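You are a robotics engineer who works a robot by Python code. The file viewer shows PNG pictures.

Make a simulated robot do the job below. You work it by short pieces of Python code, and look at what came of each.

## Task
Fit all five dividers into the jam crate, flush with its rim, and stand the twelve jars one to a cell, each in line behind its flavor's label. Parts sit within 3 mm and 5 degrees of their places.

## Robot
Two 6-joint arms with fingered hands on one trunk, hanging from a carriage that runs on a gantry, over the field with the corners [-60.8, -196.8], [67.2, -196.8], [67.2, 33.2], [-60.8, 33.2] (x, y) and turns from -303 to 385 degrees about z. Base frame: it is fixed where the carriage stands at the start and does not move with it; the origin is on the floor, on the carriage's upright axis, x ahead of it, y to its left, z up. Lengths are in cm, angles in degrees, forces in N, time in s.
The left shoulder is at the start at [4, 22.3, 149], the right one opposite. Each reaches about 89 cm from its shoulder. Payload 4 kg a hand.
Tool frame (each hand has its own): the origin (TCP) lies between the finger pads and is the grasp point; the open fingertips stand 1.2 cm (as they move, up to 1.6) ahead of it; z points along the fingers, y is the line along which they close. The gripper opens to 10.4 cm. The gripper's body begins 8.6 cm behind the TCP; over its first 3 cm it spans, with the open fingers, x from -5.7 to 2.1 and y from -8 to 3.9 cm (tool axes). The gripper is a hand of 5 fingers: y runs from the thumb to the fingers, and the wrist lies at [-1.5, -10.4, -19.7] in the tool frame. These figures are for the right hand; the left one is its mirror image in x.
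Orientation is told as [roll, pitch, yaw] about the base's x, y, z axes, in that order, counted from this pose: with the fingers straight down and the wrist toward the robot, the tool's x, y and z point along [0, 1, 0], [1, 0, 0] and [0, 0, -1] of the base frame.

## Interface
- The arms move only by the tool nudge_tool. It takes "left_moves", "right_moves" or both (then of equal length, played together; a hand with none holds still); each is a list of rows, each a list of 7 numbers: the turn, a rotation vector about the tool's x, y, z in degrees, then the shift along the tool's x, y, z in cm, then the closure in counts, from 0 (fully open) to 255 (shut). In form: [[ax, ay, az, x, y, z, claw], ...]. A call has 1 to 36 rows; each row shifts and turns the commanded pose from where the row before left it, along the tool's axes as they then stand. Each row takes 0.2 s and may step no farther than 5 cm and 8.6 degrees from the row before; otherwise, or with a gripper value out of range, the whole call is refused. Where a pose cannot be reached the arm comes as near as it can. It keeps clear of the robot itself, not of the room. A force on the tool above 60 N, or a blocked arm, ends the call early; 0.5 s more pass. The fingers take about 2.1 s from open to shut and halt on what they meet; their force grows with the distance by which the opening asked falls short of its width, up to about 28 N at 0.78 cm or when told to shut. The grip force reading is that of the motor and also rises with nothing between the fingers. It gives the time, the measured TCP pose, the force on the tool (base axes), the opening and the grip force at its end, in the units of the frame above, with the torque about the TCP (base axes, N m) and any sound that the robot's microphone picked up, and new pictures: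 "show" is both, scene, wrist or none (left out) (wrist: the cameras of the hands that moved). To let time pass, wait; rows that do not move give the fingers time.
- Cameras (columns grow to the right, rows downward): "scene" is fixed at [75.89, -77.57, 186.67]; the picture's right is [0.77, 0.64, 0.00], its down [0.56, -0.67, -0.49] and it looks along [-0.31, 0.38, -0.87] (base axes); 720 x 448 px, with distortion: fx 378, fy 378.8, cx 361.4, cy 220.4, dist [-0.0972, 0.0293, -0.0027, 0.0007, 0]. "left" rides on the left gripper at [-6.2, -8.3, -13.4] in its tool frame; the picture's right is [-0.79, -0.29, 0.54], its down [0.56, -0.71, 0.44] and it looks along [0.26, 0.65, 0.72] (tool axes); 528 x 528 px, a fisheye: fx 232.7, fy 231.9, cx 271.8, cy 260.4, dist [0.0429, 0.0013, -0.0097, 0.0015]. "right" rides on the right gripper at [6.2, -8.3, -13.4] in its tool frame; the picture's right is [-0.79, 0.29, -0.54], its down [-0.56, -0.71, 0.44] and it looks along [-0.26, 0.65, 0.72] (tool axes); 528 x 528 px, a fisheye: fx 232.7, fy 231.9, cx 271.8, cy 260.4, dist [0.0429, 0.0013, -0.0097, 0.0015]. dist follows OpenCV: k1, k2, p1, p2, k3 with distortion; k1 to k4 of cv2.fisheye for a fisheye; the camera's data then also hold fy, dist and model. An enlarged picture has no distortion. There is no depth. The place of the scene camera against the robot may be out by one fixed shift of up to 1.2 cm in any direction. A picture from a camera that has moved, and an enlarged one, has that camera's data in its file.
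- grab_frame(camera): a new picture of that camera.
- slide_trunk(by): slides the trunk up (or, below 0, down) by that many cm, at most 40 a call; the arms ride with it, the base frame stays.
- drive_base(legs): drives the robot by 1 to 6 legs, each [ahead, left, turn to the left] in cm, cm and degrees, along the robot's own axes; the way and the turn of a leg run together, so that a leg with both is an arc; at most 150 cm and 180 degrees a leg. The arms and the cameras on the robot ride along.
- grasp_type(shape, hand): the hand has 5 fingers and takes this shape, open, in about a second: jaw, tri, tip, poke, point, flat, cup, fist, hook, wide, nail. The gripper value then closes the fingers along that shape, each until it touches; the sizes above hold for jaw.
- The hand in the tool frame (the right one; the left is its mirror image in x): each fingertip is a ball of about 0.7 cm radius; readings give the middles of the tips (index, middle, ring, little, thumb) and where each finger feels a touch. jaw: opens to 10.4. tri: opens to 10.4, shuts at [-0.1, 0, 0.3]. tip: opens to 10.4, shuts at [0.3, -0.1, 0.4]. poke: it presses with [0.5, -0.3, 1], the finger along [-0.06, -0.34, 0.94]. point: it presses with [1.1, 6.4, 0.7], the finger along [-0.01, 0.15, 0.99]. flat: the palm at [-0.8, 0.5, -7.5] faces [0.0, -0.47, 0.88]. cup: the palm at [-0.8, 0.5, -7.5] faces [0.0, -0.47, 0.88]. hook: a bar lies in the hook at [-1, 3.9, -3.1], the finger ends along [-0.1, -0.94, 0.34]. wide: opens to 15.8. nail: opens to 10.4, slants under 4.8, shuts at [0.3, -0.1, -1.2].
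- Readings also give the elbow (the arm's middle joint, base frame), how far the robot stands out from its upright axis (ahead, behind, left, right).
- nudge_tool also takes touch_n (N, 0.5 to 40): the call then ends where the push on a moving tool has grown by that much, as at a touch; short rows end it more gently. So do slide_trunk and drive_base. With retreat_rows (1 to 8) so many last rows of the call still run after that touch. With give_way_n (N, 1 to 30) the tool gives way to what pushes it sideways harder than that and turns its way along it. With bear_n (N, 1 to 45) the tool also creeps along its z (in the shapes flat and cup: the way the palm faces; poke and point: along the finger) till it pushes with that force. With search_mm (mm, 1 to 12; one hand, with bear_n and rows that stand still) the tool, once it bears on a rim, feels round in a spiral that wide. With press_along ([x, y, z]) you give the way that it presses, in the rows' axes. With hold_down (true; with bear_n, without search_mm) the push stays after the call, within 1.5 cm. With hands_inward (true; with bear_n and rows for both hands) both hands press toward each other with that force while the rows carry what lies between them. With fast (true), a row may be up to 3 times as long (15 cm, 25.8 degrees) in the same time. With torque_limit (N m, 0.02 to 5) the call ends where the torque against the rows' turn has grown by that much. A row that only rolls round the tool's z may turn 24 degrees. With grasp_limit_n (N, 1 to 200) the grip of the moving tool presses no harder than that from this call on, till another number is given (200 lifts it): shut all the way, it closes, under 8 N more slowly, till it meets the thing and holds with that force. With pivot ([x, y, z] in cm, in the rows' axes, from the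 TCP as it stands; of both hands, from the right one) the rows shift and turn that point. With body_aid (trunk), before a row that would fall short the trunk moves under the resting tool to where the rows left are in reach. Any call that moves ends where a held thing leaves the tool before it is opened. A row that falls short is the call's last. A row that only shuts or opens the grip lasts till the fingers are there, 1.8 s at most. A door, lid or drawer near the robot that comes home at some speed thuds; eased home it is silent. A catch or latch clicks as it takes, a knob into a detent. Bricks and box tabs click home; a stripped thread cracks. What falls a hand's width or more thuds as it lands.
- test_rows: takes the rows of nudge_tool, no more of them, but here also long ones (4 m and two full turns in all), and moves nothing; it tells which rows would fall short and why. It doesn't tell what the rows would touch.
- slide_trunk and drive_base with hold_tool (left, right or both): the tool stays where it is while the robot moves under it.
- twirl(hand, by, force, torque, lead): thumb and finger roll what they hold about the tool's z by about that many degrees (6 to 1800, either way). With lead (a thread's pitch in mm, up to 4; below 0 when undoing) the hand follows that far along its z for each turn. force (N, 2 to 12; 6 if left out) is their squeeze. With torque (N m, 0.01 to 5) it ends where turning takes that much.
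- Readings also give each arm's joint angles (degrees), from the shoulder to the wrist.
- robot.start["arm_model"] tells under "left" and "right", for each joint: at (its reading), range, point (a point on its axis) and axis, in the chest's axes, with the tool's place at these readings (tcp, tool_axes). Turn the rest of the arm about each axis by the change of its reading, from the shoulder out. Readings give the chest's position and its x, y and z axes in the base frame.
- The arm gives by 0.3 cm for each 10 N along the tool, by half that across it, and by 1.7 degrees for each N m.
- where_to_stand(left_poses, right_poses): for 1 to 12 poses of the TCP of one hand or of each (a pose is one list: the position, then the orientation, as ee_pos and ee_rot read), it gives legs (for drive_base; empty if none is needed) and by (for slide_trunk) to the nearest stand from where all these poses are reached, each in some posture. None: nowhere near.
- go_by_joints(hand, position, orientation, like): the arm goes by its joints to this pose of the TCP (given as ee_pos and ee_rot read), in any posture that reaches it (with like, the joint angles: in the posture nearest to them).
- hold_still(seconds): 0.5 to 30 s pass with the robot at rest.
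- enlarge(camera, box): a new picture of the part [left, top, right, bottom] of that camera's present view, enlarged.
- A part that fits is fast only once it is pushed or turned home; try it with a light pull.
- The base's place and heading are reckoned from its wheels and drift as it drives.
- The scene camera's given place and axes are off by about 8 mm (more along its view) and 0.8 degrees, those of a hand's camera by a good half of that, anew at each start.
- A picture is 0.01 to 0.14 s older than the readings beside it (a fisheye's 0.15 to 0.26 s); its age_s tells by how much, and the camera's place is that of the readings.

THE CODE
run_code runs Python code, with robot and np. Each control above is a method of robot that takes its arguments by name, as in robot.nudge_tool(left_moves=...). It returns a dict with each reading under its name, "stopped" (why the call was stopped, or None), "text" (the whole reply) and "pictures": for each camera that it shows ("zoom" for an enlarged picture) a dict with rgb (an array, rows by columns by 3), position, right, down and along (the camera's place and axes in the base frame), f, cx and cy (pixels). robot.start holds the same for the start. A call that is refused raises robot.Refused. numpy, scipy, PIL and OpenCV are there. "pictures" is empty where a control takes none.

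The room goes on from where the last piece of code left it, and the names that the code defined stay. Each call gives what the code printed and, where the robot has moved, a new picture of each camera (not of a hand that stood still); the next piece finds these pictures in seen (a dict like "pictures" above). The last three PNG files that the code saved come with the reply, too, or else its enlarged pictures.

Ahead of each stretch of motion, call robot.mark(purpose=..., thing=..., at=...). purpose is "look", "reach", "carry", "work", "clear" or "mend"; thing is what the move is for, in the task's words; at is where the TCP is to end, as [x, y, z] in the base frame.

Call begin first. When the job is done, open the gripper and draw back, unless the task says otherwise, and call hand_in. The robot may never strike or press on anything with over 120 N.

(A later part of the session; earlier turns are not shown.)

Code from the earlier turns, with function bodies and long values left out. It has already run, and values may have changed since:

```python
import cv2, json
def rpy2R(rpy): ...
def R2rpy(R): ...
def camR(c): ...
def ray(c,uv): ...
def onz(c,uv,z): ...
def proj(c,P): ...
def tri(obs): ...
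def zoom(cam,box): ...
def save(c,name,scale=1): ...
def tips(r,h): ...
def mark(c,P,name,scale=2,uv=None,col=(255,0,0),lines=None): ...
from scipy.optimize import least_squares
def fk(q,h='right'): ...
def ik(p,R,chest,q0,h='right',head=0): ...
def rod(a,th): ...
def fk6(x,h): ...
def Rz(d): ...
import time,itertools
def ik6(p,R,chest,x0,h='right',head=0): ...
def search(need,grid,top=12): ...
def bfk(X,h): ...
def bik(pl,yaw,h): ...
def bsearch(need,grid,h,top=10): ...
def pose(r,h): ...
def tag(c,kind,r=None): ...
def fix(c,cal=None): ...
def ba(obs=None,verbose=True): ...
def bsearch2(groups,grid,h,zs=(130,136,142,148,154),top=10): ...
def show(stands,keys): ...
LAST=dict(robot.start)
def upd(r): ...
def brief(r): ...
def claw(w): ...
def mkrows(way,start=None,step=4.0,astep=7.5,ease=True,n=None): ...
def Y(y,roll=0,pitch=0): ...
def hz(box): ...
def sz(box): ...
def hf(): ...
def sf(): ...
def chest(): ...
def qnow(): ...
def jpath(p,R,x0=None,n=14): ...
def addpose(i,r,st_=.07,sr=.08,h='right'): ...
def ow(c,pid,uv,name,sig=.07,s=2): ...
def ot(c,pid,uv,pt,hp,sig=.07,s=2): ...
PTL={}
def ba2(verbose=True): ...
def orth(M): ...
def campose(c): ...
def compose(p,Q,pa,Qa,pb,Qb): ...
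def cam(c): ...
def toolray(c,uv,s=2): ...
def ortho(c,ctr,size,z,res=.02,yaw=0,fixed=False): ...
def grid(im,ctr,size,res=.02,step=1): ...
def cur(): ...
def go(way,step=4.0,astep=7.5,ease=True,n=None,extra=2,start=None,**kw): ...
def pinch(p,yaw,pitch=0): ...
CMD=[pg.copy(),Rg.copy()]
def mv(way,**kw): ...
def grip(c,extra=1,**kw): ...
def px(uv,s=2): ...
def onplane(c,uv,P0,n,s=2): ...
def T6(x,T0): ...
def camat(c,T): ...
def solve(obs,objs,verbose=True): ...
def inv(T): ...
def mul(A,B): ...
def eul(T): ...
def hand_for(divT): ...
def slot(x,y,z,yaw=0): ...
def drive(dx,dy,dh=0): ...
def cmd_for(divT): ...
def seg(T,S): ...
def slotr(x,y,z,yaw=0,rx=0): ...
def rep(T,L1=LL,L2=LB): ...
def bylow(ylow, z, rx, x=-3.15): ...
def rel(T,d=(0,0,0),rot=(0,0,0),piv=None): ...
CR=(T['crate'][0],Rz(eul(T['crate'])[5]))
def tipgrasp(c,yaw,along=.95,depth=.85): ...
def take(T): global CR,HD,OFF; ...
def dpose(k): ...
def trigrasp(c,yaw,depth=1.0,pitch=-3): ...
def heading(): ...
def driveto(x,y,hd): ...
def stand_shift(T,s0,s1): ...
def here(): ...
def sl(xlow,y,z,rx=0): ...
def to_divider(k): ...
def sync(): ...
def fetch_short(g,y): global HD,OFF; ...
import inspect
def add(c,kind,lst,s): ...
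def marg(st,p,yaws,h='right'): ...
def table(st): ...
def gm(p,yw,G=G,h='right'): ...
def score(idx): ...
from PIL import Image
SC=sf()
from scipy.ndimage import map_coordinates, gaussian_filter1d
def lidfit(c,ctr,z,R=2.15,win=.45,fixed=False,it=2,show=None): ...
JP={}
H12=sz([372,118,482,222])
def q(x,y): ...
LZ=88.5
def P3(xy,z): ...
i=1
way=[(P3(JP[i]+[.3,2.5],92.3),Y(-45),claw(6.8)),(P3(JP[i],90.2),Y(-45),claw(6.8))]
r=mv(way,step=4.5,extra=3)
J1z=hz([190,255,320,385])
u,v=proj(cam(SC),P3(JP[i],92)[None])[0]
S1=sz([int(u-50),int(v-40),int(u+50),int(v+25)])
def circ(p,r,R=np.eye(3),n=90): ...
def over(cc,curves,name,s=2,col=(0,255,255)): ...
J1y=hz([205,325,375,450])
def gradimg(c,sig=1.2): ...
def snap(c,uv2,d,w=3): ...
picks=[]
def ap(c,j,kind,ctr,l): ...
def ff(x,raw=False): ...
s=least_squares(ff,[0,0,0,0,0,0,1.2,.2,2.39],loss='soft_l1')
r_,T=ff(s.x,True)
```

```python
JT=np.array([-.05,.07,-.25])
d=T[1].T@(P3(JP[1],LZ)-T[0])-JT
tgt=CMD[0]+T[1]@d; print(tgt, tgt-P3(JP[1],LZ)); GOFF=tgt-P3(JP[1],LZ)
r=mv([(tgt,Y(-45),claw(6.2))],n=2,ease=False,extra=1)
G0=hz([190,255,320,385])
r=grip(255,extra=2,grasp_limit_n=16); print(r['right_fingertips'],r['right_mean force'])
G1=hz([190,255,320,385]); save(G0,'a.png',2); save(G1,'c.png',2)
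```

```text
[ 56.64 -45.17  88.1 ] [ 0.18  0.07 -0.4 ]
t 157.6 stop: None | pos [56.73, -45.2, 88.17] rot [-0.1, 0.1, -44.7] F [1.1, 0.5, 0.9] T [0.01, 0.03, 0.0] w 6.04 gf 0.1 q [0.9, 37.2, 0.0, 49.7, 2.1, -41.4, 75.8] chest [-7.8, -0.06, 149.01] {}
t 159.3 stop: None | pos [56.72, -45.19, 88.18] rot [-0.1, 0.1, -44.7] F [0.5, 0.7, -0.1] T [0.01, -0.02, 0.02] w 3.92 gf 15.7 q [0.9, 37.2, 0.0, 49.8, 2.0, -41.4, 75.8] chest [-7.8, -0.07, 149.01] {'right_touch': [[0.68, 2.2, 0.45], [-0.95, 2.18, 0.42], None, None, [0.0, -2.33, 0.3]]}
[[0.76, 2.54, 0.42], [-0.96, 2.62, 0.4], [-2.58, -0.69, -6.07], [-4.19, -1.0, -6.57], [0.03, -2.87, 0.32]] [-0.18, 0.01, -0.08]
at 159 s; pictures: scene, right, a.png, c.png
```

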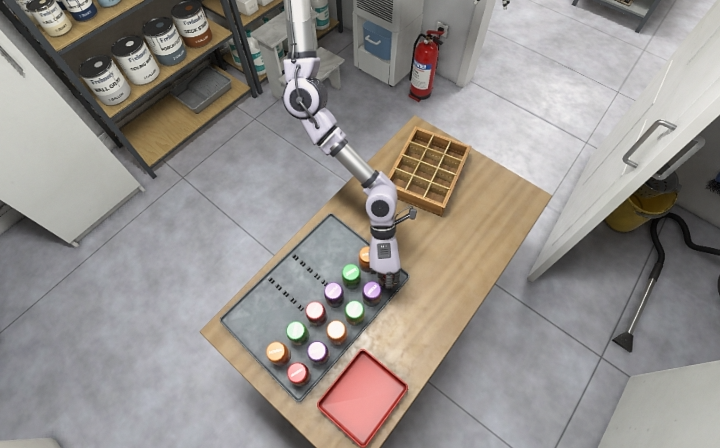

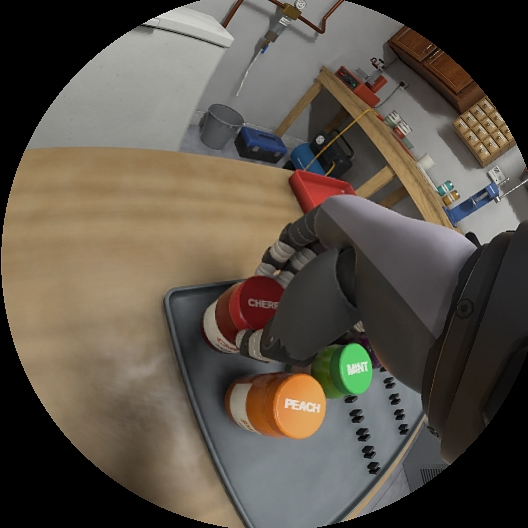

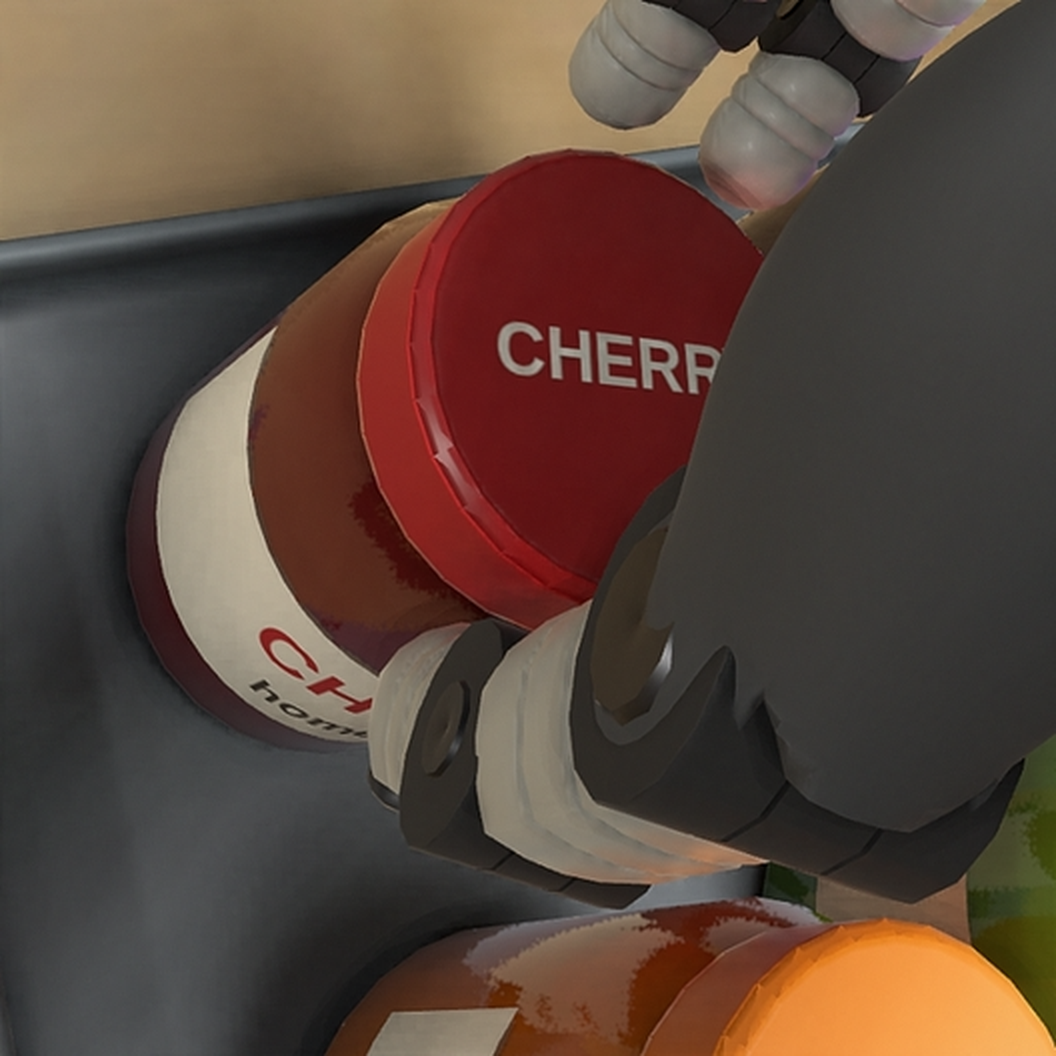

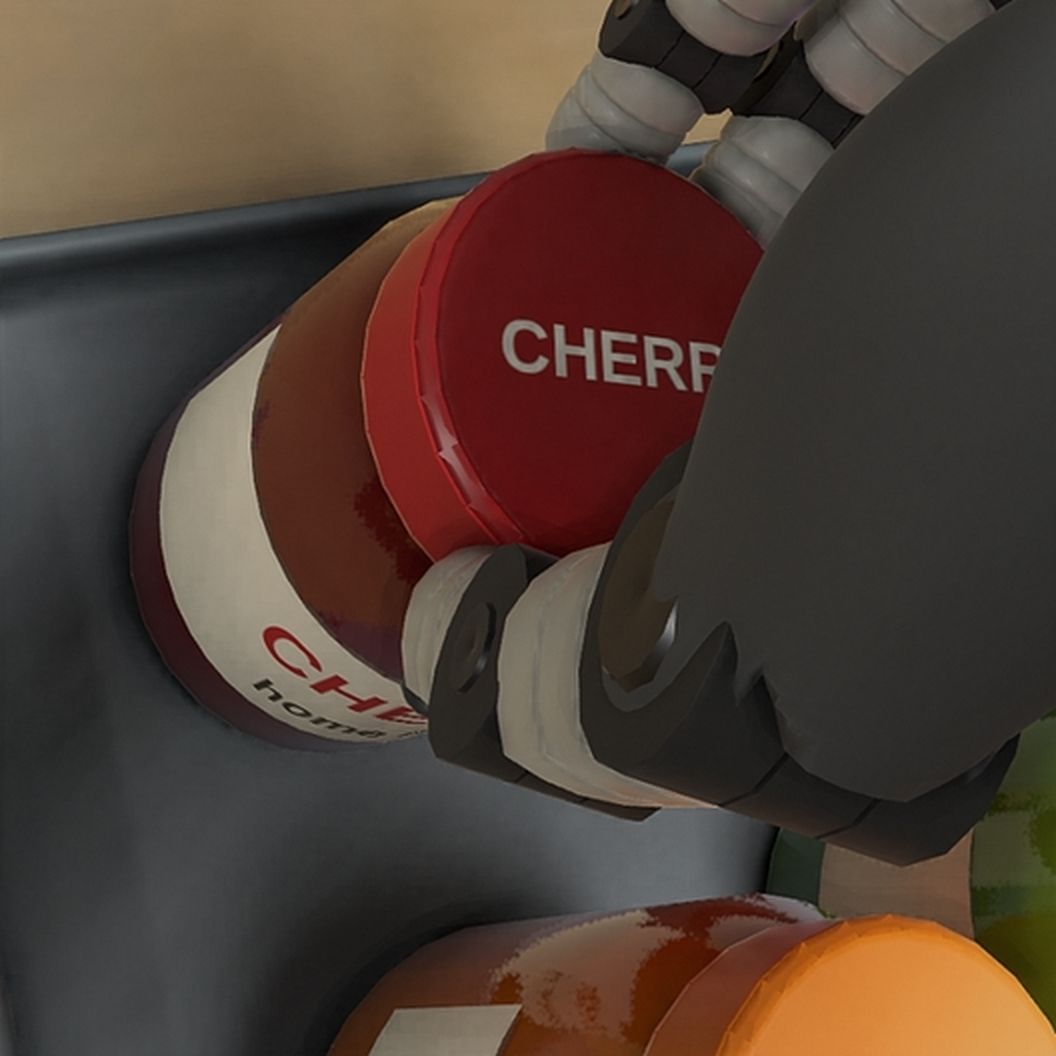

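```python
YC=58.2; JH=7.7
def cellT(x,yy,zb,jt=np.array([-.08,.08,-.25])):
    """hand pose that puts the jar's bottom at height zb over the rim"""
    R=Y(YC); return slot(x,yy,zb+JH,0)[0]-R@jt,R
cell=(6.3,3.15)
p0=CMD[0].copy(); pe,Re=cellT(*cell,.7)
dirv=pe-p0; dirv[2]=0; L=np.linalg.norm(dirv); dirv/=L
way=[(p0+[0,0,2.5],Y(-45),255),(P3(p0+dirv*6,95.0),Y(-33),255),(P3(pe-dirv*2,95.6),Y(YC-2),255),(pe,Re,255)]
rows=mkrows(way,start=tuple(CMD),step=3.5,astep=7.5); print(len(rows),robot.test_rows(right_moves=rows)['text'])
robot.mark(purpose='carry',thing='cherry jar',at=[float(v) for v in cellT(*cell,-4.95)[0]])
r=mv(way,step=3.5,astep=7.5,extra=3); print(r['right_fingertips'],r['right_mean force'])
K0=hf(); K1=hz([190,255,320,385]); K2=hz([130,230,330,430]); save(K1,'a.png',2)
over(camat(K2,tuple(CMD)),[np.array([slot(x,v,0,0)[0] for v in np.arange(-12.4,12.41,.2)]) for x in (-9.25,-3.35,-2.95,2.95,3.35,9.25)]+[np.array([slot(v,yy,0,0)[0] for v in np.arange(-9.25,9.3,.2)]) for yy in (-12.4,-6.5,-6.1,-.2,.2,6.1,6.5,12.4)],'c.png')
u,v=proj(cam(SC),slot(*cell,3,0)[0][None])[0]; S2=sz([int(u-50),int(v-40),int(u+50),int(v+25)]); save(S2,'h.png',2)
```

```text
17 every row is in reach
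right fingertips at the last pose, as now bent (base frame): [[49.7, 0.7, 94.1], [51.3, -0.1, 94.1], [50.9, -3.9, 100.6], [52.1, -4.9, 101.1], [47.5, -4.4, 94.2]]
t 163.5 stop: None | pos [48.98, -1.86, 94.53] rot [-0.3, 0.4, 58.5] F [-0.3, 0.8, -3.1] T [0.01, -0.01, -0.02] w 3.84 gf 15.9 q [2.6, 12.9, 0.0, 94.2, 30.7, -64.3, -30.6] chest [-7.81, -0.07, 149.01] {'right_touch': [[0.77, 2.23, 0.4], [-0.88, 2.28, 0.43], None, None, [-0.13, -2.39, 0.34]]}
[[0.76, 2.54, 0.42], [-0.96, 2.62, 0.4], [-2.73, -0.44, -6.54], [-4.26, -0.66, -7.12], [-0.16, -2.89, 0.26]] [-0.25, 0.31, -2.65]
at 164 s; pictures: scene, right, a.png, c.png, h.png
```

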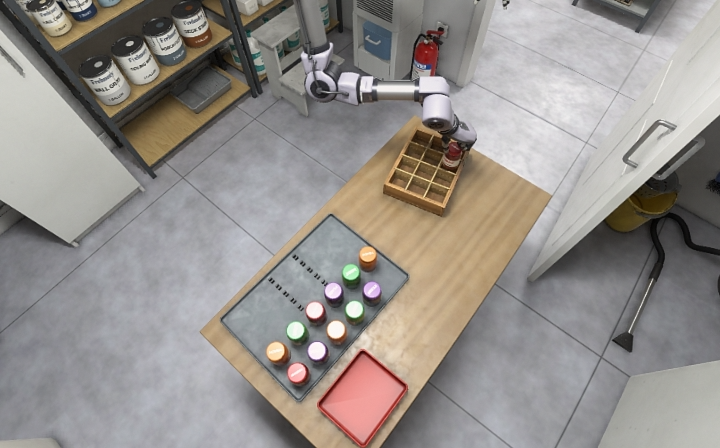

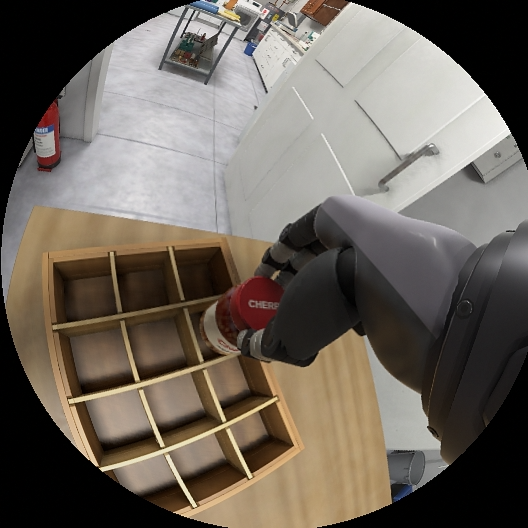

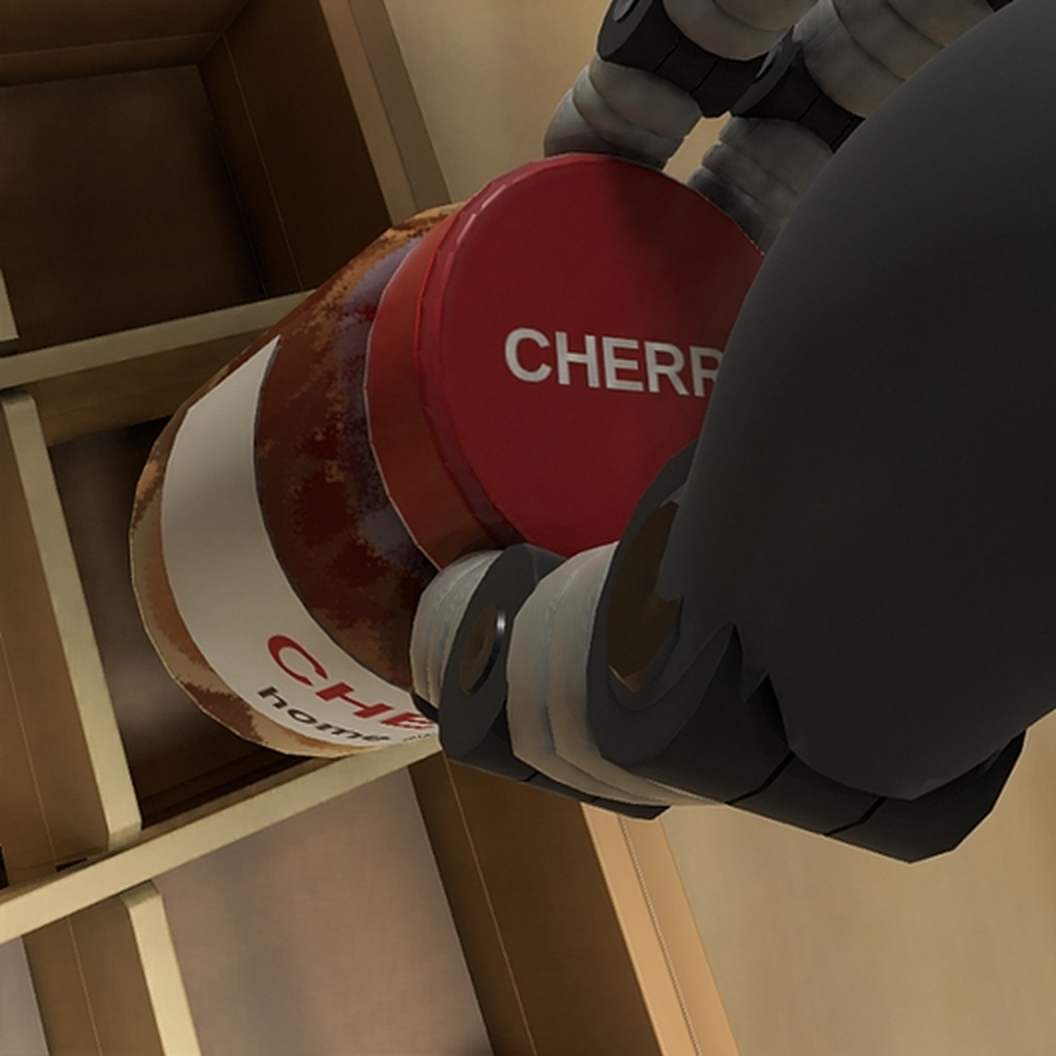

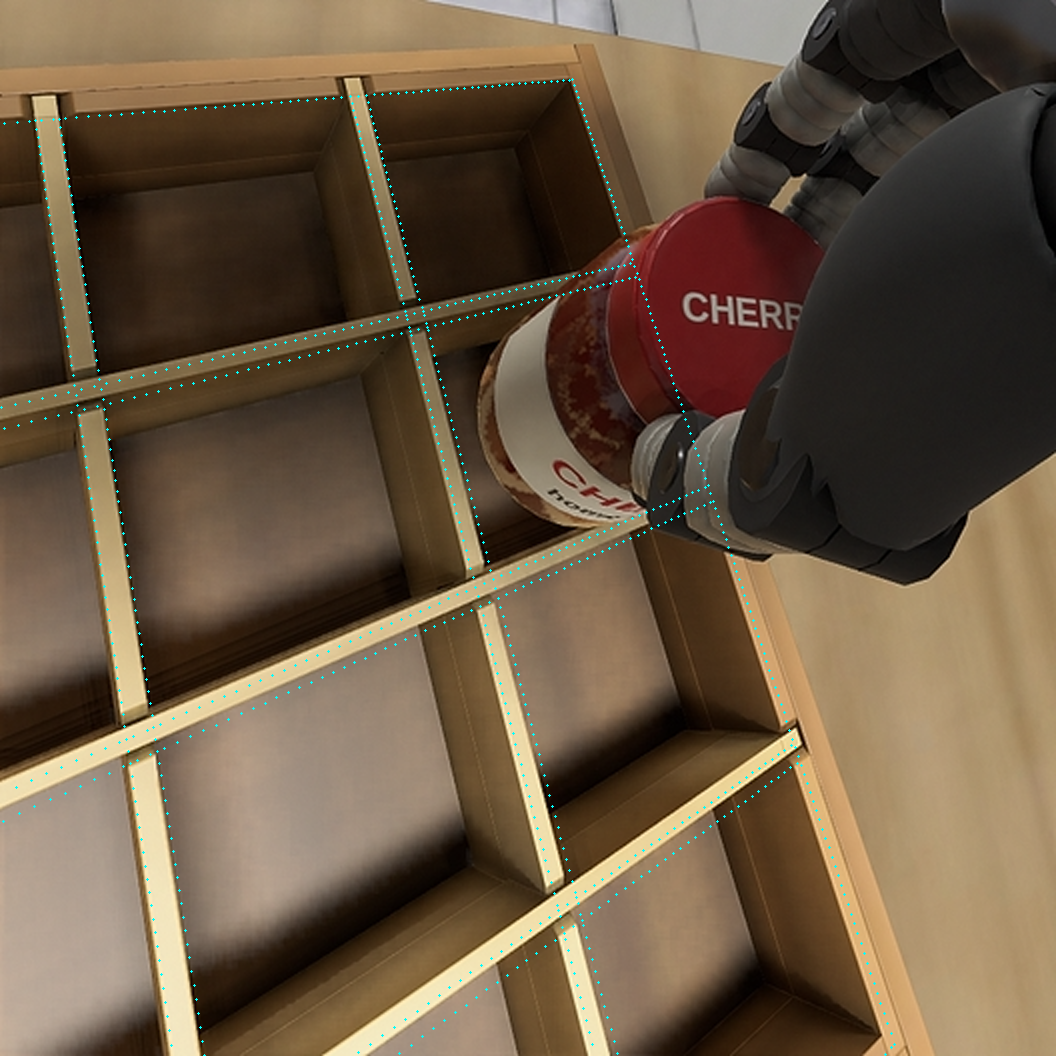

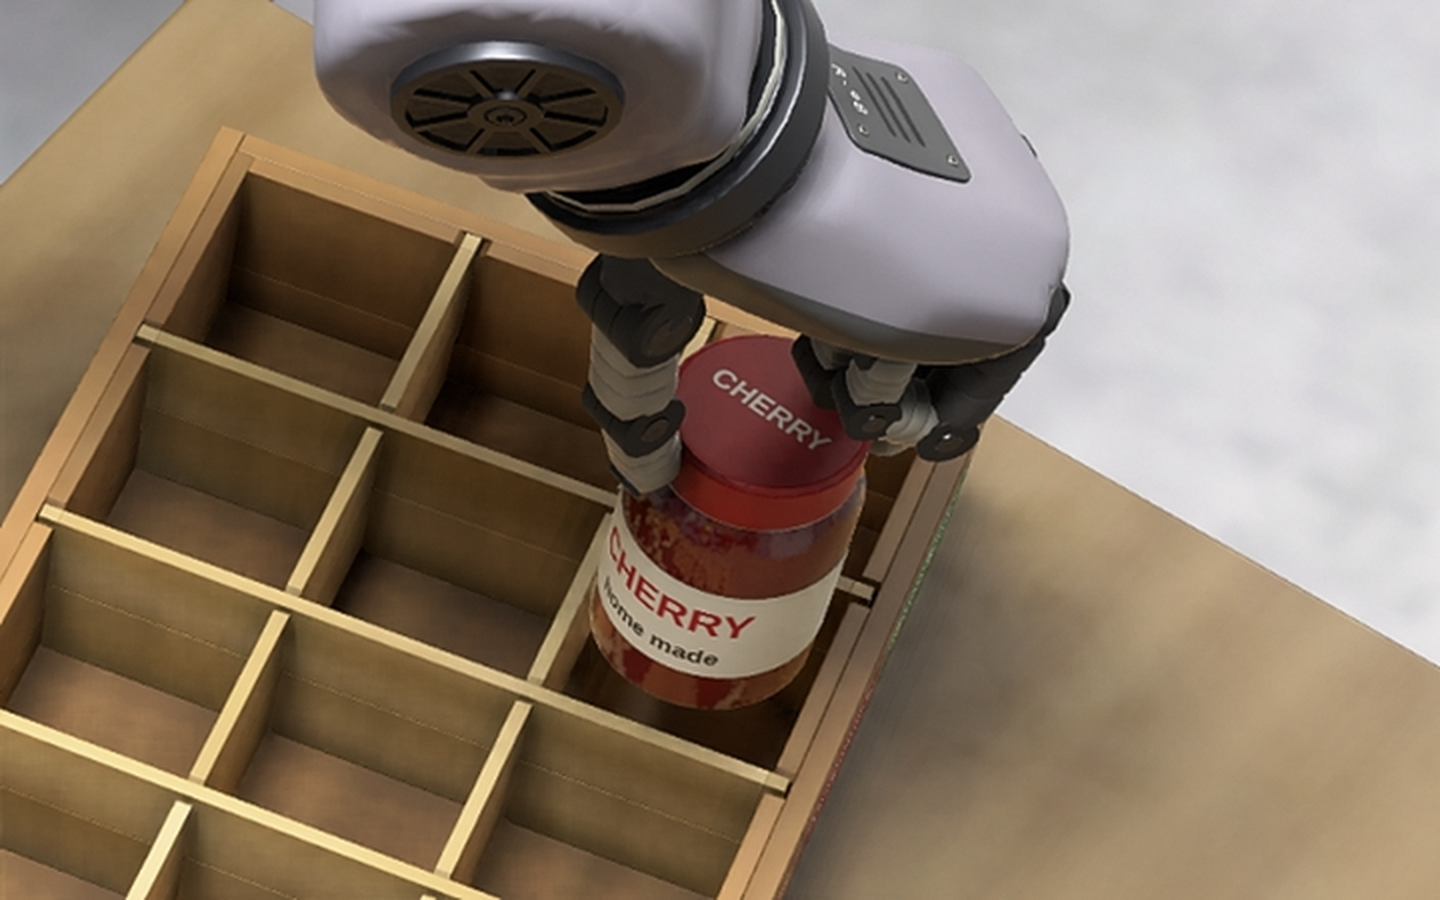

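```python
def samp(img,uv): return np.stack([map_coordinates(img[...,k],[uv[:,1],uv[:,0]],order=1,mode='nearest') for k in range(img.shape[2])],1)
def inimg(c,uv,m=4): h,w=c['rgb'].shape[:2]; return (uv[:,0]>m)&(uv[:,0]<w-m)&(uv[:,1]>m)&(uv[:,1]<h-m)
def blocked(cp,P,jars,m=.25):
    out=np.zeros(len(P),bool)
    for top in jars:
        k=(P[:,:2]-cp[:2])/(P[:,2:]-cp[2]); a=cp[:2]-top[:2]
        t=-(k@a)/np.maximum((k*k).sum(1),1e-9); z=np.clip(cp[2]+t,np.maximum(top[2]-JH,P[:,2]),top[2])
        out|=(np.linalg.norm(a+k*(z-cp[2])[:,None],axis=1)<2.7+m)&(P[:,2]<top[2])
    return out
GP=[(x,v,0) for x in (-3.15,3.15) for v in np.arange(-11.8,11.9,.4) if min(abs(v-a) for a in (-6.3,0,6.3))>.7]+[(v,yy,1) for yy in (-6.3,0,6.3) for v in np.arange(-8.8,8.9,.4) if min(abs(v-a) for a in (-3.15,3.15))>.5]
GP=np.array(GP)
def gridobs(c,cc,C,jars=(),win=.5):
    """centre lines of the dividers' top edges: image points with the line they lie on"""
    n=np.eye(3)[GP[:,2].astype(int)]; P=np.c_[GP[:,:2],0*GP[:,0]]; t=np.arange(-win-.35,win+.351,.01)
    W=C[0]+(P[:,None]+n[:,None]*t[None,:,None])@C[1].T; uv=proj(cc,W.reshape(-1,3))
    v=samp(np.log(c['rgb'].astype(float)+10),uv)[:,:2].mean(1).reshape(len(P),-1); g=gaussian_filter1d(v,2.5,axis=1,order=1)
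    up=g[:,15:-55]; dn=-g[:,55:-15]; sc=np.sqrt(np.maximum(up,0)*np.maximum(dn,0)); j=sc.argmax(1); s=sc.max(1)
    U=uv.reshape(len(P),-1,2)[np.arange(len(P)),j+35]
    ok=(s>.012)&inimg(c,U,10)&~blocked(cc['position'],C[0]+P@C[1].T,jars,.6)&(j>0)&(j<sc.shape[1]-1)
    return U[ok],GP[ok]
def gridres(cc,C,U,Gp):
    d=ray(cc,U)@C[1]; o=C[1].T@(cc['position']-C[0]); p=o+d*(-o[2]/d[:,2:]); ax=Gp[:,2].astype(int); i=np.arange(len(U)); return p[i,ax]-Gp[i,ax]
U,Gp=gridobs(H12,cam(H12),CR); rr=gridres(cam(H12),CR,U,Gp)
for ax,vals in ((0,(-3.15,3.15)),(1,(-6.3,0,6.3))):
    for v in vals:
        k=(Gp[:,2]==ax)&(Gp[:,ax]==v); print(ax,v,k.sum(),np.polyfit(Gp[k,1-ax],rr[k],1).round(3),np.median(rr[k]).round(3),rr[k].std().round(3))
s=least_squares(lambda x:gridres(cam(H12),T6(np.array([x[0],x[1],0,0,0,x[2]]),CR),U,Gp)/.03,[0,0,0],loss='cauchy'); print(s.x)
CR_old=CR; CR=T6(np.array([s.x[0],s.x[1],0,0,0,s.x[2]]),CR); print(eul(CR), slot(0,0,0,0)[0])
# body profile from the picture of the standing jar
def silres(cc,J,U,Rb,z0,z1):
    d=ray(cc,U)@J[1]; o=J[1].T@(cc['position']-J[0]); k=d[:,:2]/d[:,2:]; z=np.clip(o[2]-(k@o[:2])/(k*k).sum(1),z0,z1)
    return np.linalg.norm(o[:2]+k*(z-o[2])[:,None],axis=1)-Rb
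cc=camat(J1z,T); Jv=(P3(JP[1],LZ),np.eye(3))
U1=np.array([snap(J1z,uv,np.array(uv)-(250,560),2.5) for uv in [(66,560),(72,500),(95,455),(75,620),(105,680),(160,725),(220,752),(280,755),(140,415),(190,365),(240,315)]])
cy=camat(J1y,T); U2=np.array([snap(J1y,uv,np.array(uv)-(250,520),2.5) for uv in [(97,530),(105,460),(135,400),(185,357),(240,343),(108,595),(145,648),(200,682),(270,707)]])
f=lambda x:np.r_[silres(cc,Jv,U1,x[0],-x[1],-2.2),silres(cy,(P3(JP[0],LZ),np.eye(3)),U2,x[0],-x[1],-2.2)]
s=least_squares(f,[2.7,7.4]); print(s.x,f(s.x).round(2))
```

```text
0 -3.15 49 [-0.   -0.09] -0.09 0.02
0 3.15 49 [-0.   -0.09] -0.09 0.014
1 -6.3 39 [-0.    0.08] 0.077 0.015
1 0 39 [-0.    0.04] 0.037 0.016
1 6.3 39 [-0.    0.08] 0.077 0.019
[-0.1   0.05  0.06]
[43.67 -6.24 86.26  0.    0.   13.28] [43.67 -6.24 86.26]
[2.69 7.72] [ 0.02  0.02  0.01  0.01  0.01 -0.03  0.   -0.04 -0.04 -0.03  0.02 -0.01 -0.    0.01  0.01  0.02 -0.   -0.05  0.03  0.05]
at 164 s; pictures: none, as the robot has not moved
```

```python
RB,RL,HL=2.69,2.40,1.23
PROF={'body':(RB,-JH,-2.3),'lid':(RL,-HL,-.08),'low':(RL,-HL,-HL)}
def jarcurves(cc,J):
    """visible model edges: list of (kind, points, outward normals)"""
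    o=J[1].T@(cc['position']-J[0]); a0=np.arctan2(o[1],o[0]); D=np.hypot(o[0],o[1]); out=[]
    def arc(r,z,a): n=np.c_[np.cos(a),np.sin(a),0*a]; return J[0]+(n*r+[0,0,z])@J[1].T,n@J[1].T
    b=np.arccos(RB/D); out.append(('body',*arc(RB,-JH,a0+np.linspace(-b,b,40))))
    for sg in (-1,1):
        a=np.array([a0+sg*b]); P=[arc(RB,z,a) for z in np.arange(-JH+.3,-2.7,.3)]; out.append(('body',np.vstack([p[0] for p in P]),np.vstack([p[1] for p in P])))
    b=np.arccos(RL/D); out.append(('low',*arc(RL,-HL,a0+np.linspace(-b,b,30)*.92)))
    out.append(('lid',*arc(RL,-.08,a0+np.linspace(b+.15,2*np.pi-b-.15,40))))
    return out
def handmask(cc,Th,tp,P):
    """points hidden by thumb, fingers or palm (rough capsules)"""
    tp=np.array(tp); caps=[(tp[4]+[0,-.15,0],[0,tp[4][1]-1.4,-3.2],1.15),([0,tp[4][1]-1.4,-3.2],[0,-4,-8],1.6),([-.6,-3,-5.5],[-.8,-4,-12],2.4),([-2,-.5,-8],[-2,-4,-14],3.6)]
    for k in (0,1): caps+=[(tp[k],tp[k]+[0,1.8,-1.6],.85),(tp[k]+[0,1.8,-1.6],[tp[k][0],3,-7.5],1.1)]
    caps+=[([-2.7,-.4,-6.4],[-2.8,2.2,-4.2],1.1),([-4.3,-.6,-7],[-4.6,1.6,-5],1.1)]
    o=Th[1].T@(cc['position']-Th[0]); Q=(P-Th[0])@Th[1]; v=Q-o; L=np.linalg.norm(v,axis=1); v/=L[:,None]; m=np.zeros(len(P),bool)
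    for a,b,r in caps:
        for u in np.linspace(0,1,8):
            q=np.array(a)*(1-u)+np.array(b)*u-o; t=v@q; m|=(np.sqrt(np.maximum(q@q-t*t,0))<r)&(t<L+.2)
    return m
def jarobs(c,cc,J,Th,tp,jars=(),C=None,rng=.25,win=.07):
    gx,gy=gradimg(c,1.); K=[];Ps=[];Ns=[]
    for k,P,N in jarcurves(cc,J): K+=[k]*len(P); Ps.append(P); Ns.append(N)
    K=np.array(K); P=np.vstack(Ps); N=np.vstack(Ns); uv=proj(cc,P)
    tg=np.gradient(uv,axis=0); st=np.cumsum([0]+[len(p) for p in Ps]); tg=np.vstack([np.gradient(uv[a:b],axis=0) for a,b in zip(st[:-1],st[1:])])
    n=np.c_[tg[:,1],-tg[:,0]]; n/=np.linalg.norm(n,axis=1)[:,None]
    ok=inimg(c,uv,8)&~blocked(cc['position'],P,jars,.1)
    if Th is not None: ok&=~handmask(cc,Th,tp,P)
    if C is not None: ok&=P[:,2]>C[0][2]
    K,P,uv,n=K[ok],P[ok],uv[ok],n[ok]; ppc=c['f']/np.linalg.norm(P-cc['position'],axis=1)
    def E(q): return np.sqrt(((samp(gx,q)*np.tile(n[:,:1],(len(q)//len(n),1))+samp(gy,q)*np.tile(n[:,1:],(len(q)//len(n),1)))**2).sum(1))
    sh=np.array(list(itertools.product(np.arange(-rng,rng+.001,.025),repeat=2)))
    e=np.minimum(E((uv[None]+sh[:,None]*ppc[None,:,None]).reshape(-1,2)),.5).reshape(len(sh),-1).mean(1); b=sh[e.argmax()]
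    uv=uv+b*ppc[:,None]; t=np.arange(-win,win+.001,.005); Q=uv[None]+t[:,None,None]*(n*ppc[:,None])[None]
    e=E(Q.reshape(-1,2)).reshape(len(t),-1); j=e.argmax(0); ok=(e.max(0)>.09)&(j>0)&(j<len(t)-1)
    return Q[j,np.arange(len(j))][ok],K[ok]
def jarres(cc,J,U,K):
    r=np.zeros(len(U))
    for k,p in PROF.items():
        if (K==k).any(): r[K==k]=silres(cc,J,U[K==k],*p)
    return r
JT0=np.array([-.08,.06,-.22]); FLIP=np.diag([1.,-1,-1])
def hover_fit(cell,jars=(),show=True,Th=None):
    Th0=Th or cur(); tp=LAST['right_fingertips']
    Ka=hz([190,255,320,385]); Kb=hz([110,230,330,450]); u,v=proj(cam(SC),slot(*cell,4,0)[0][None])[0]; S=sz([int(u-45),int(v-31),int(u+45),int(v+25)]); cs=cam(S)
    Th=Th0; sg=np.array([.25,.25,.25,.25,.25,.3])
    for it in range(2):
        U,Gp=gridobs(Kb,camat(Kb,Th),CR,list(jars)+[Th[0]+Th[1]@JT0],win=.45 if it==0 else .15)
        k=~handmask(camat(Kb,Th),Th,tp,CR[0]+np.c_[Gp[:,:2],0*Gp[:,0]]@CR[1].T); U,Gp=U[k],Gp[k]
        s=least_squares(lambda x:np.r_[gridres(camat(Kb,T6(x,Th0)),CR,U,Gp)/.06,x/sg],np.zeros(6),loss='soft_l1'); Th=T6(s.x,Th0)
    xh=s.x; Jof=lambda Th,x:mul(Th,T6(np.r_[x,0],(JT0,FLIP)))
    J=Jof(Th,np.zeros(5)); xj=np.zeros(5)
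    for it in range(2):
        Ua,Kk=jarobs(Ka,camat(Ka,Th),J,Th,tp,jars,CR,rng=.25 if it==0 else .025); Us,Ks=jarobs(S,cs,J,Th,tp,jars,CR,rng=.3 if it==0 else .05,win=.1)
        def f(x,raw=False):
            Th=T6(x[:6],Th0); J=Jof(Th,x[6:]); r=[gridres(camat(Kb,Th),CR,U,Gp),jarres(camat(Ka,Th),J,Ua,Kk),jarres(cs,J,Us,Ks)]
            if raw: return r,Th,J
            return np.r_[r[0]/.06,r[1]/.05,r[2]/.06,x[:6]/sg,x[6:]/[.15,.15,.2,1.5,1.5]]
        s=least_squares(f,np.r_[xh,xj],loss='soft_l1'); xh,xj=s.x[:6],s.x[6:]; r,Th,J=f(s.x,True)
    top=CR[1].T@(J[0]-CR[0])-[*cell,0]; bot=CR[1].T@(J[0]-J[1][:,2]*JH-CR[0])-[*cell,0]
    print('n',[len(a) for a in r],'med',[round(float(np.median(abs(a))),3) if len(a) else None for a in r],'hand',xh.round(2),'jar',xj.round(2)); print('top',top.round(2),'bottom',bot.round(2),'hand-CMD',(Th[0]-CMD[0]).round(2))
    if show:
        ims=[]
        for c,cc,Uo in ((Ka,camat(Ka,Th),Ua),(Kb,camat(Kb,Th),U),(S,cs,Us)):
            im=cc['rgb'].copy()
            for k,P,N in jarcurves(cc,J):
                for u,v in proj(cc,P): cv2.circle(im,(int(round(u)),int(round(v))),1,(0,255,255),-1)
            for u,v in Uo: cv2.circle(im,(int(round(u)),int(round(v))),1,(255,0,255),-1)
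            ims.append(np.pad(im,((0,528-im.shape[0]),(0,0),(0,0))))
        Image.fromarray(np.hstack(ims)).save('a.png')
    return top,bot,Th,J
top,bot,Th,J=hover_fit(cell)
```

```text
n [169, 66, 79] med [0.008, 0.023, 0.028] hand [ 0.04 -0.06  0.07  0.02 -0.07 -0.1 ] jar [-0.16 -0.23 -0.36 -0.6  -0.07]
top [-0.04 -0.41  8.95] bottom [ 0.03 -0.41  1.25] hand-CMD [-0.06 -0.07  0.22]
at 164 s; pictures: a.png
```

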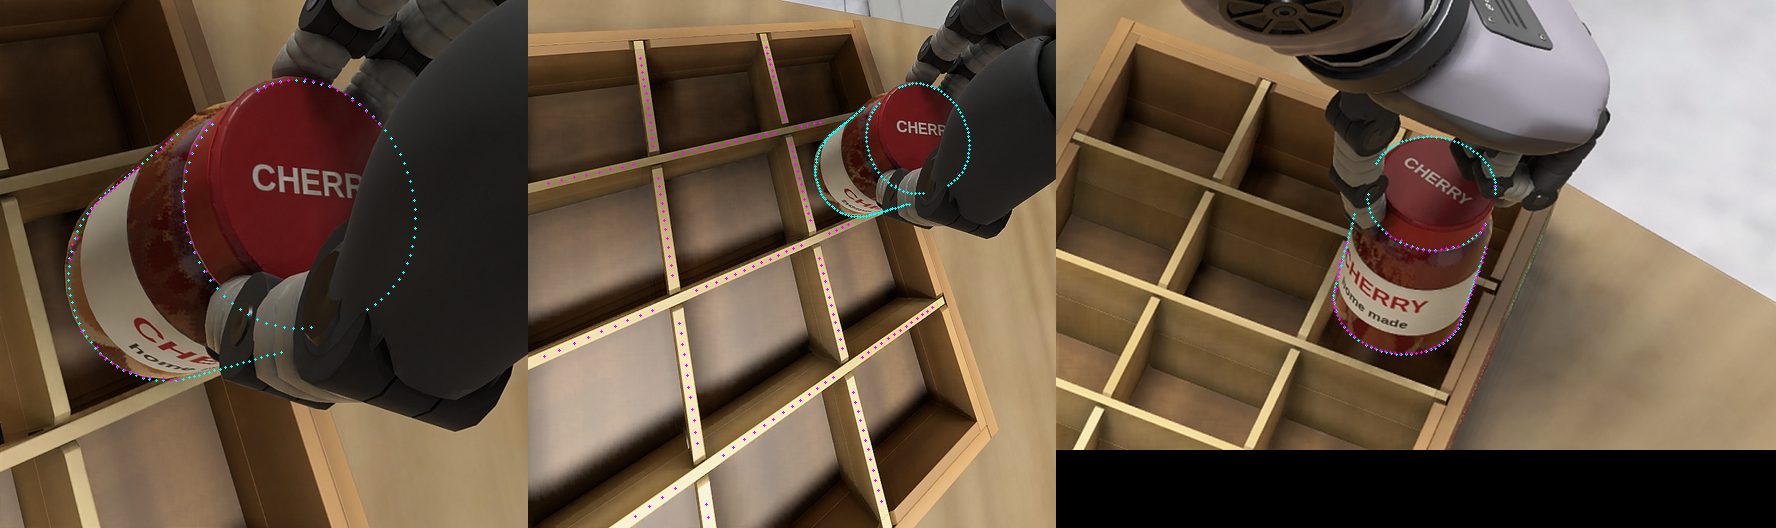

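```python
I0=(np.zeros(3),np.eye(3)); tp=LAST['right_fingertips']
ims=[]
for c in (G0,K1):
    cc=camat(c,I0); J=(np.array([-.08,.0,-.22]),FLIP)
    ims.append(over(cc,[p for k,p,n in jarcurves(cc,J)],None,s=2)[100:850,80:830])
Image.fromarray(np.hstack(ims)).save('a.png')
pk={'lid':[(500,178),(540,160),(580,153),(625,159),(680,182),(730,216)],'low':[(364,395),(369,335),(385,285),(371,450),(390,510),(425,557)],'body':[(130,545),(138,490),(160,437),(200,390),(260,335),(320,285),(146,628),(177,680),(225,725),(280,752),(330,757)]}
U=np.array([snap(K1,uv,np.array(uv)-((300,560) if k=='body' else (580,380)),2) for k in pk for uv in pk[k]]); K=np.array([k for k in pk for uv in pk[k]])
cc=camat(K1,I0)
for sg in ([.15,.15,.2,1.5,1.5],[1,1,1,5,5]):
    f=lambda x:np.r_[jarres(cc,T6(np.r_[x,0],(JT0,FLIP)),U,K)/.03,x/sg]
    s=least_squares(f,np.zeros(5)); print(s.x.round(2),(f(s.x)[:-5]*.03).round(2))
```

```text
[-0.13 -0.02 -0.13  0.57  0.24] [-0.01 -0.02  0.02 -0.03 -0.    0.02 -0.05  0.02  0.    0.01  0.01  0.    0.01  0.    0.01 -0.07  0.07  0.01  0.    0.01 -0.01  0.   -0.01]
[-0.13 -0.03 -0.14  0.54  0.25] [-0.   -0.01  0.02 -0.03 -0.    0.02 -0.05  0.02  0.    0.01  0.01 -0.    0.01  0.    0.01 -0.07  0.07  0.01  0.    0.01 -0.01  0.   -0.01]
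at 164 s; pictures: a.png
```

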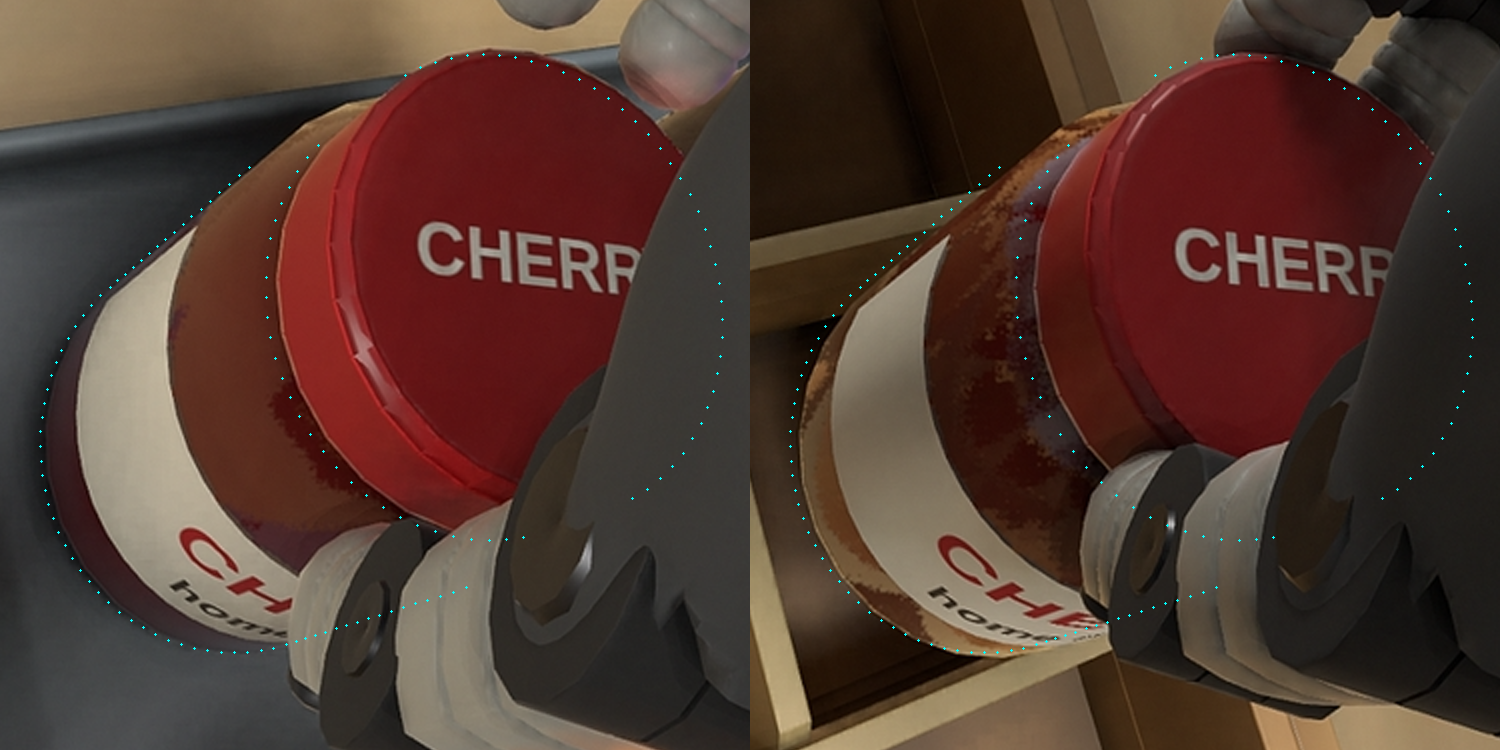

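```python
src=inspect.getsource(handmask).replace('(t<L+.2)','(t<L-.7)'); exec(src)
JT0=np.array([-.19,.03,-.33])
HF_SRC=inspect.getsource(hover_fit).replace('[.15,.15,.2,1.5,1.5]','[.08,.08,.1,1.,1.]').replace('rng=.25 if it==0','rng=.15 if it==0'); exec(HF_SRC)
top,bot,Th,J=hover_fit(cell)
```

```text
n [169, 79, 82] med [0.008, 0.014, 0.025] hand [ 0.03 -0.06  0.06 -0.01 -0.14 -0.12] jar [-0.03 -0.06 -0.11  0.12  0.54]
top [ 0.04 -0.29  8.8 ] bottom [-0.01 -0.31  1.11] hand-CMD [-0.06 -0.06  0.22]
at 164 s; pictures: a.png
```

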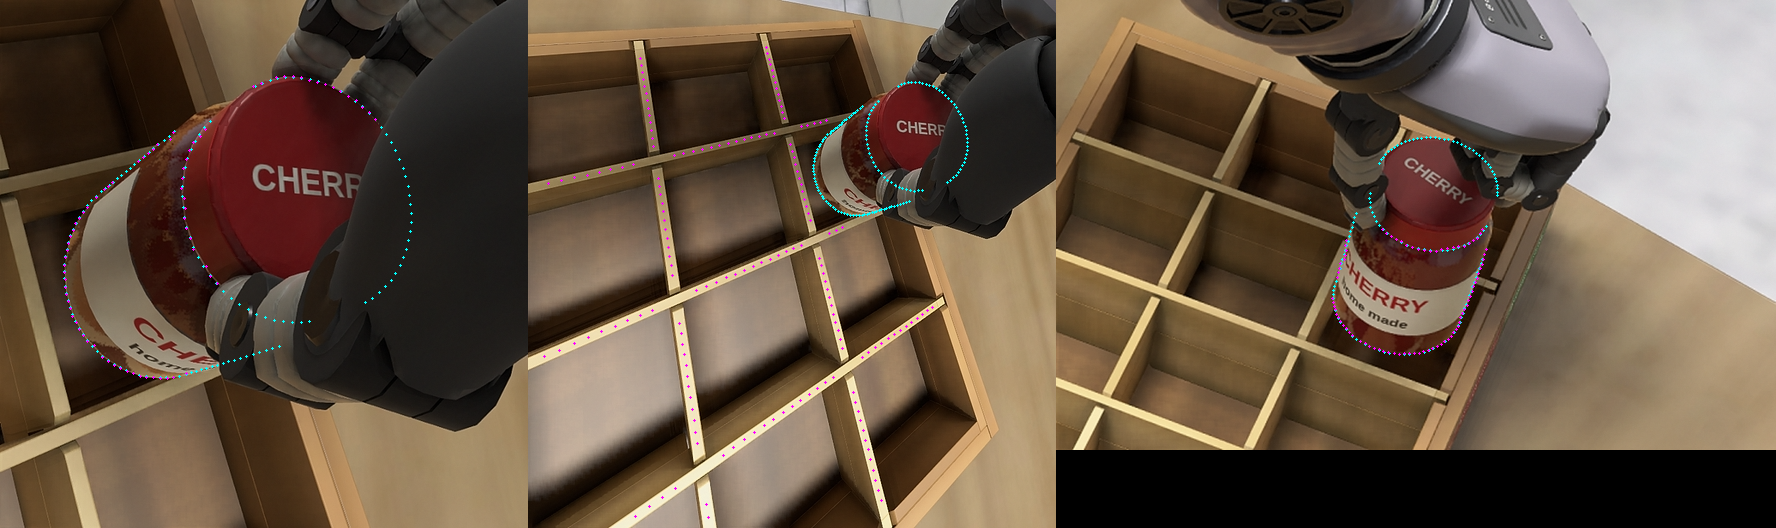

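```python
def lower(top,bot,over_=.08):
    e=(top*.3+bot*.7); p0=CMD[0].copy(); R=CMD[1]; A=CR[1]
    p1=p0+A@[-e[0],-e[1],-max(.1,min(.35,bot[2]-.6))]; pf=p0+A@[-e[0],-e[1],-bot[2]-4.95-over_]
    rows=mkrows([(p1,R,255)],start=(p0,R),n=1)
    p2=pf+[0,0,.45]; rows+=mkrows([(p2,R,255)],start=(p1,R),step=.5,ease=False)+mkrows([(pf,R,255)],start=(p2,R),n=2,ease=False)+[[0,0,0,0,0,0,255]]*2
    r=upd(robot.nudge_tool(right_moves=rows,touch_n=5)); brief(r); print('mean F',r.get('right_mean force'),'left to go',round(r['right_ee_pos'][2]-pf[2],2))
    CMD[:]=[pf,R] if r['stopped'] is None else list(cur())
    return r
r=lower(top,bot)
Kd=hz([190,255,320,385]); save(Kd,'c.png',2)
u,v=proj(cam(SC),slot(*cell,2,0)[0][None])[0]; S3=sz([int(u-45),int(v-31),int(u+45),int(v+25)]); save(S3,'h.png',2)
```

```text
t 166.9 stop: stopped in row 14 (right hand): the force on the tool changed by as much as was asked; the commanded pose now lies on the row's line, as far along as the tool got | pos [48.95, -1.73, 88.86] rot [-0.3, 0.4, 58.5] F [-0.1, -0.5, -1.7] T [0.03, 0.01, -0.02] w 3.89 gf 16.6 q [4.4, 10.8, 0.0, 82.3, 31.7, -55.7, -37.0] chest [-7.81, -0.07, 149.0] {'right_touch': [[0.74, 2.02, 0.41], [-0.91, 2.25, 0.45], None, None, [-0.09, -2.36, 0.3]]}
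mean F None left to go 0.59
at 167 s; pictures: scene, right, c.png, h.png
```

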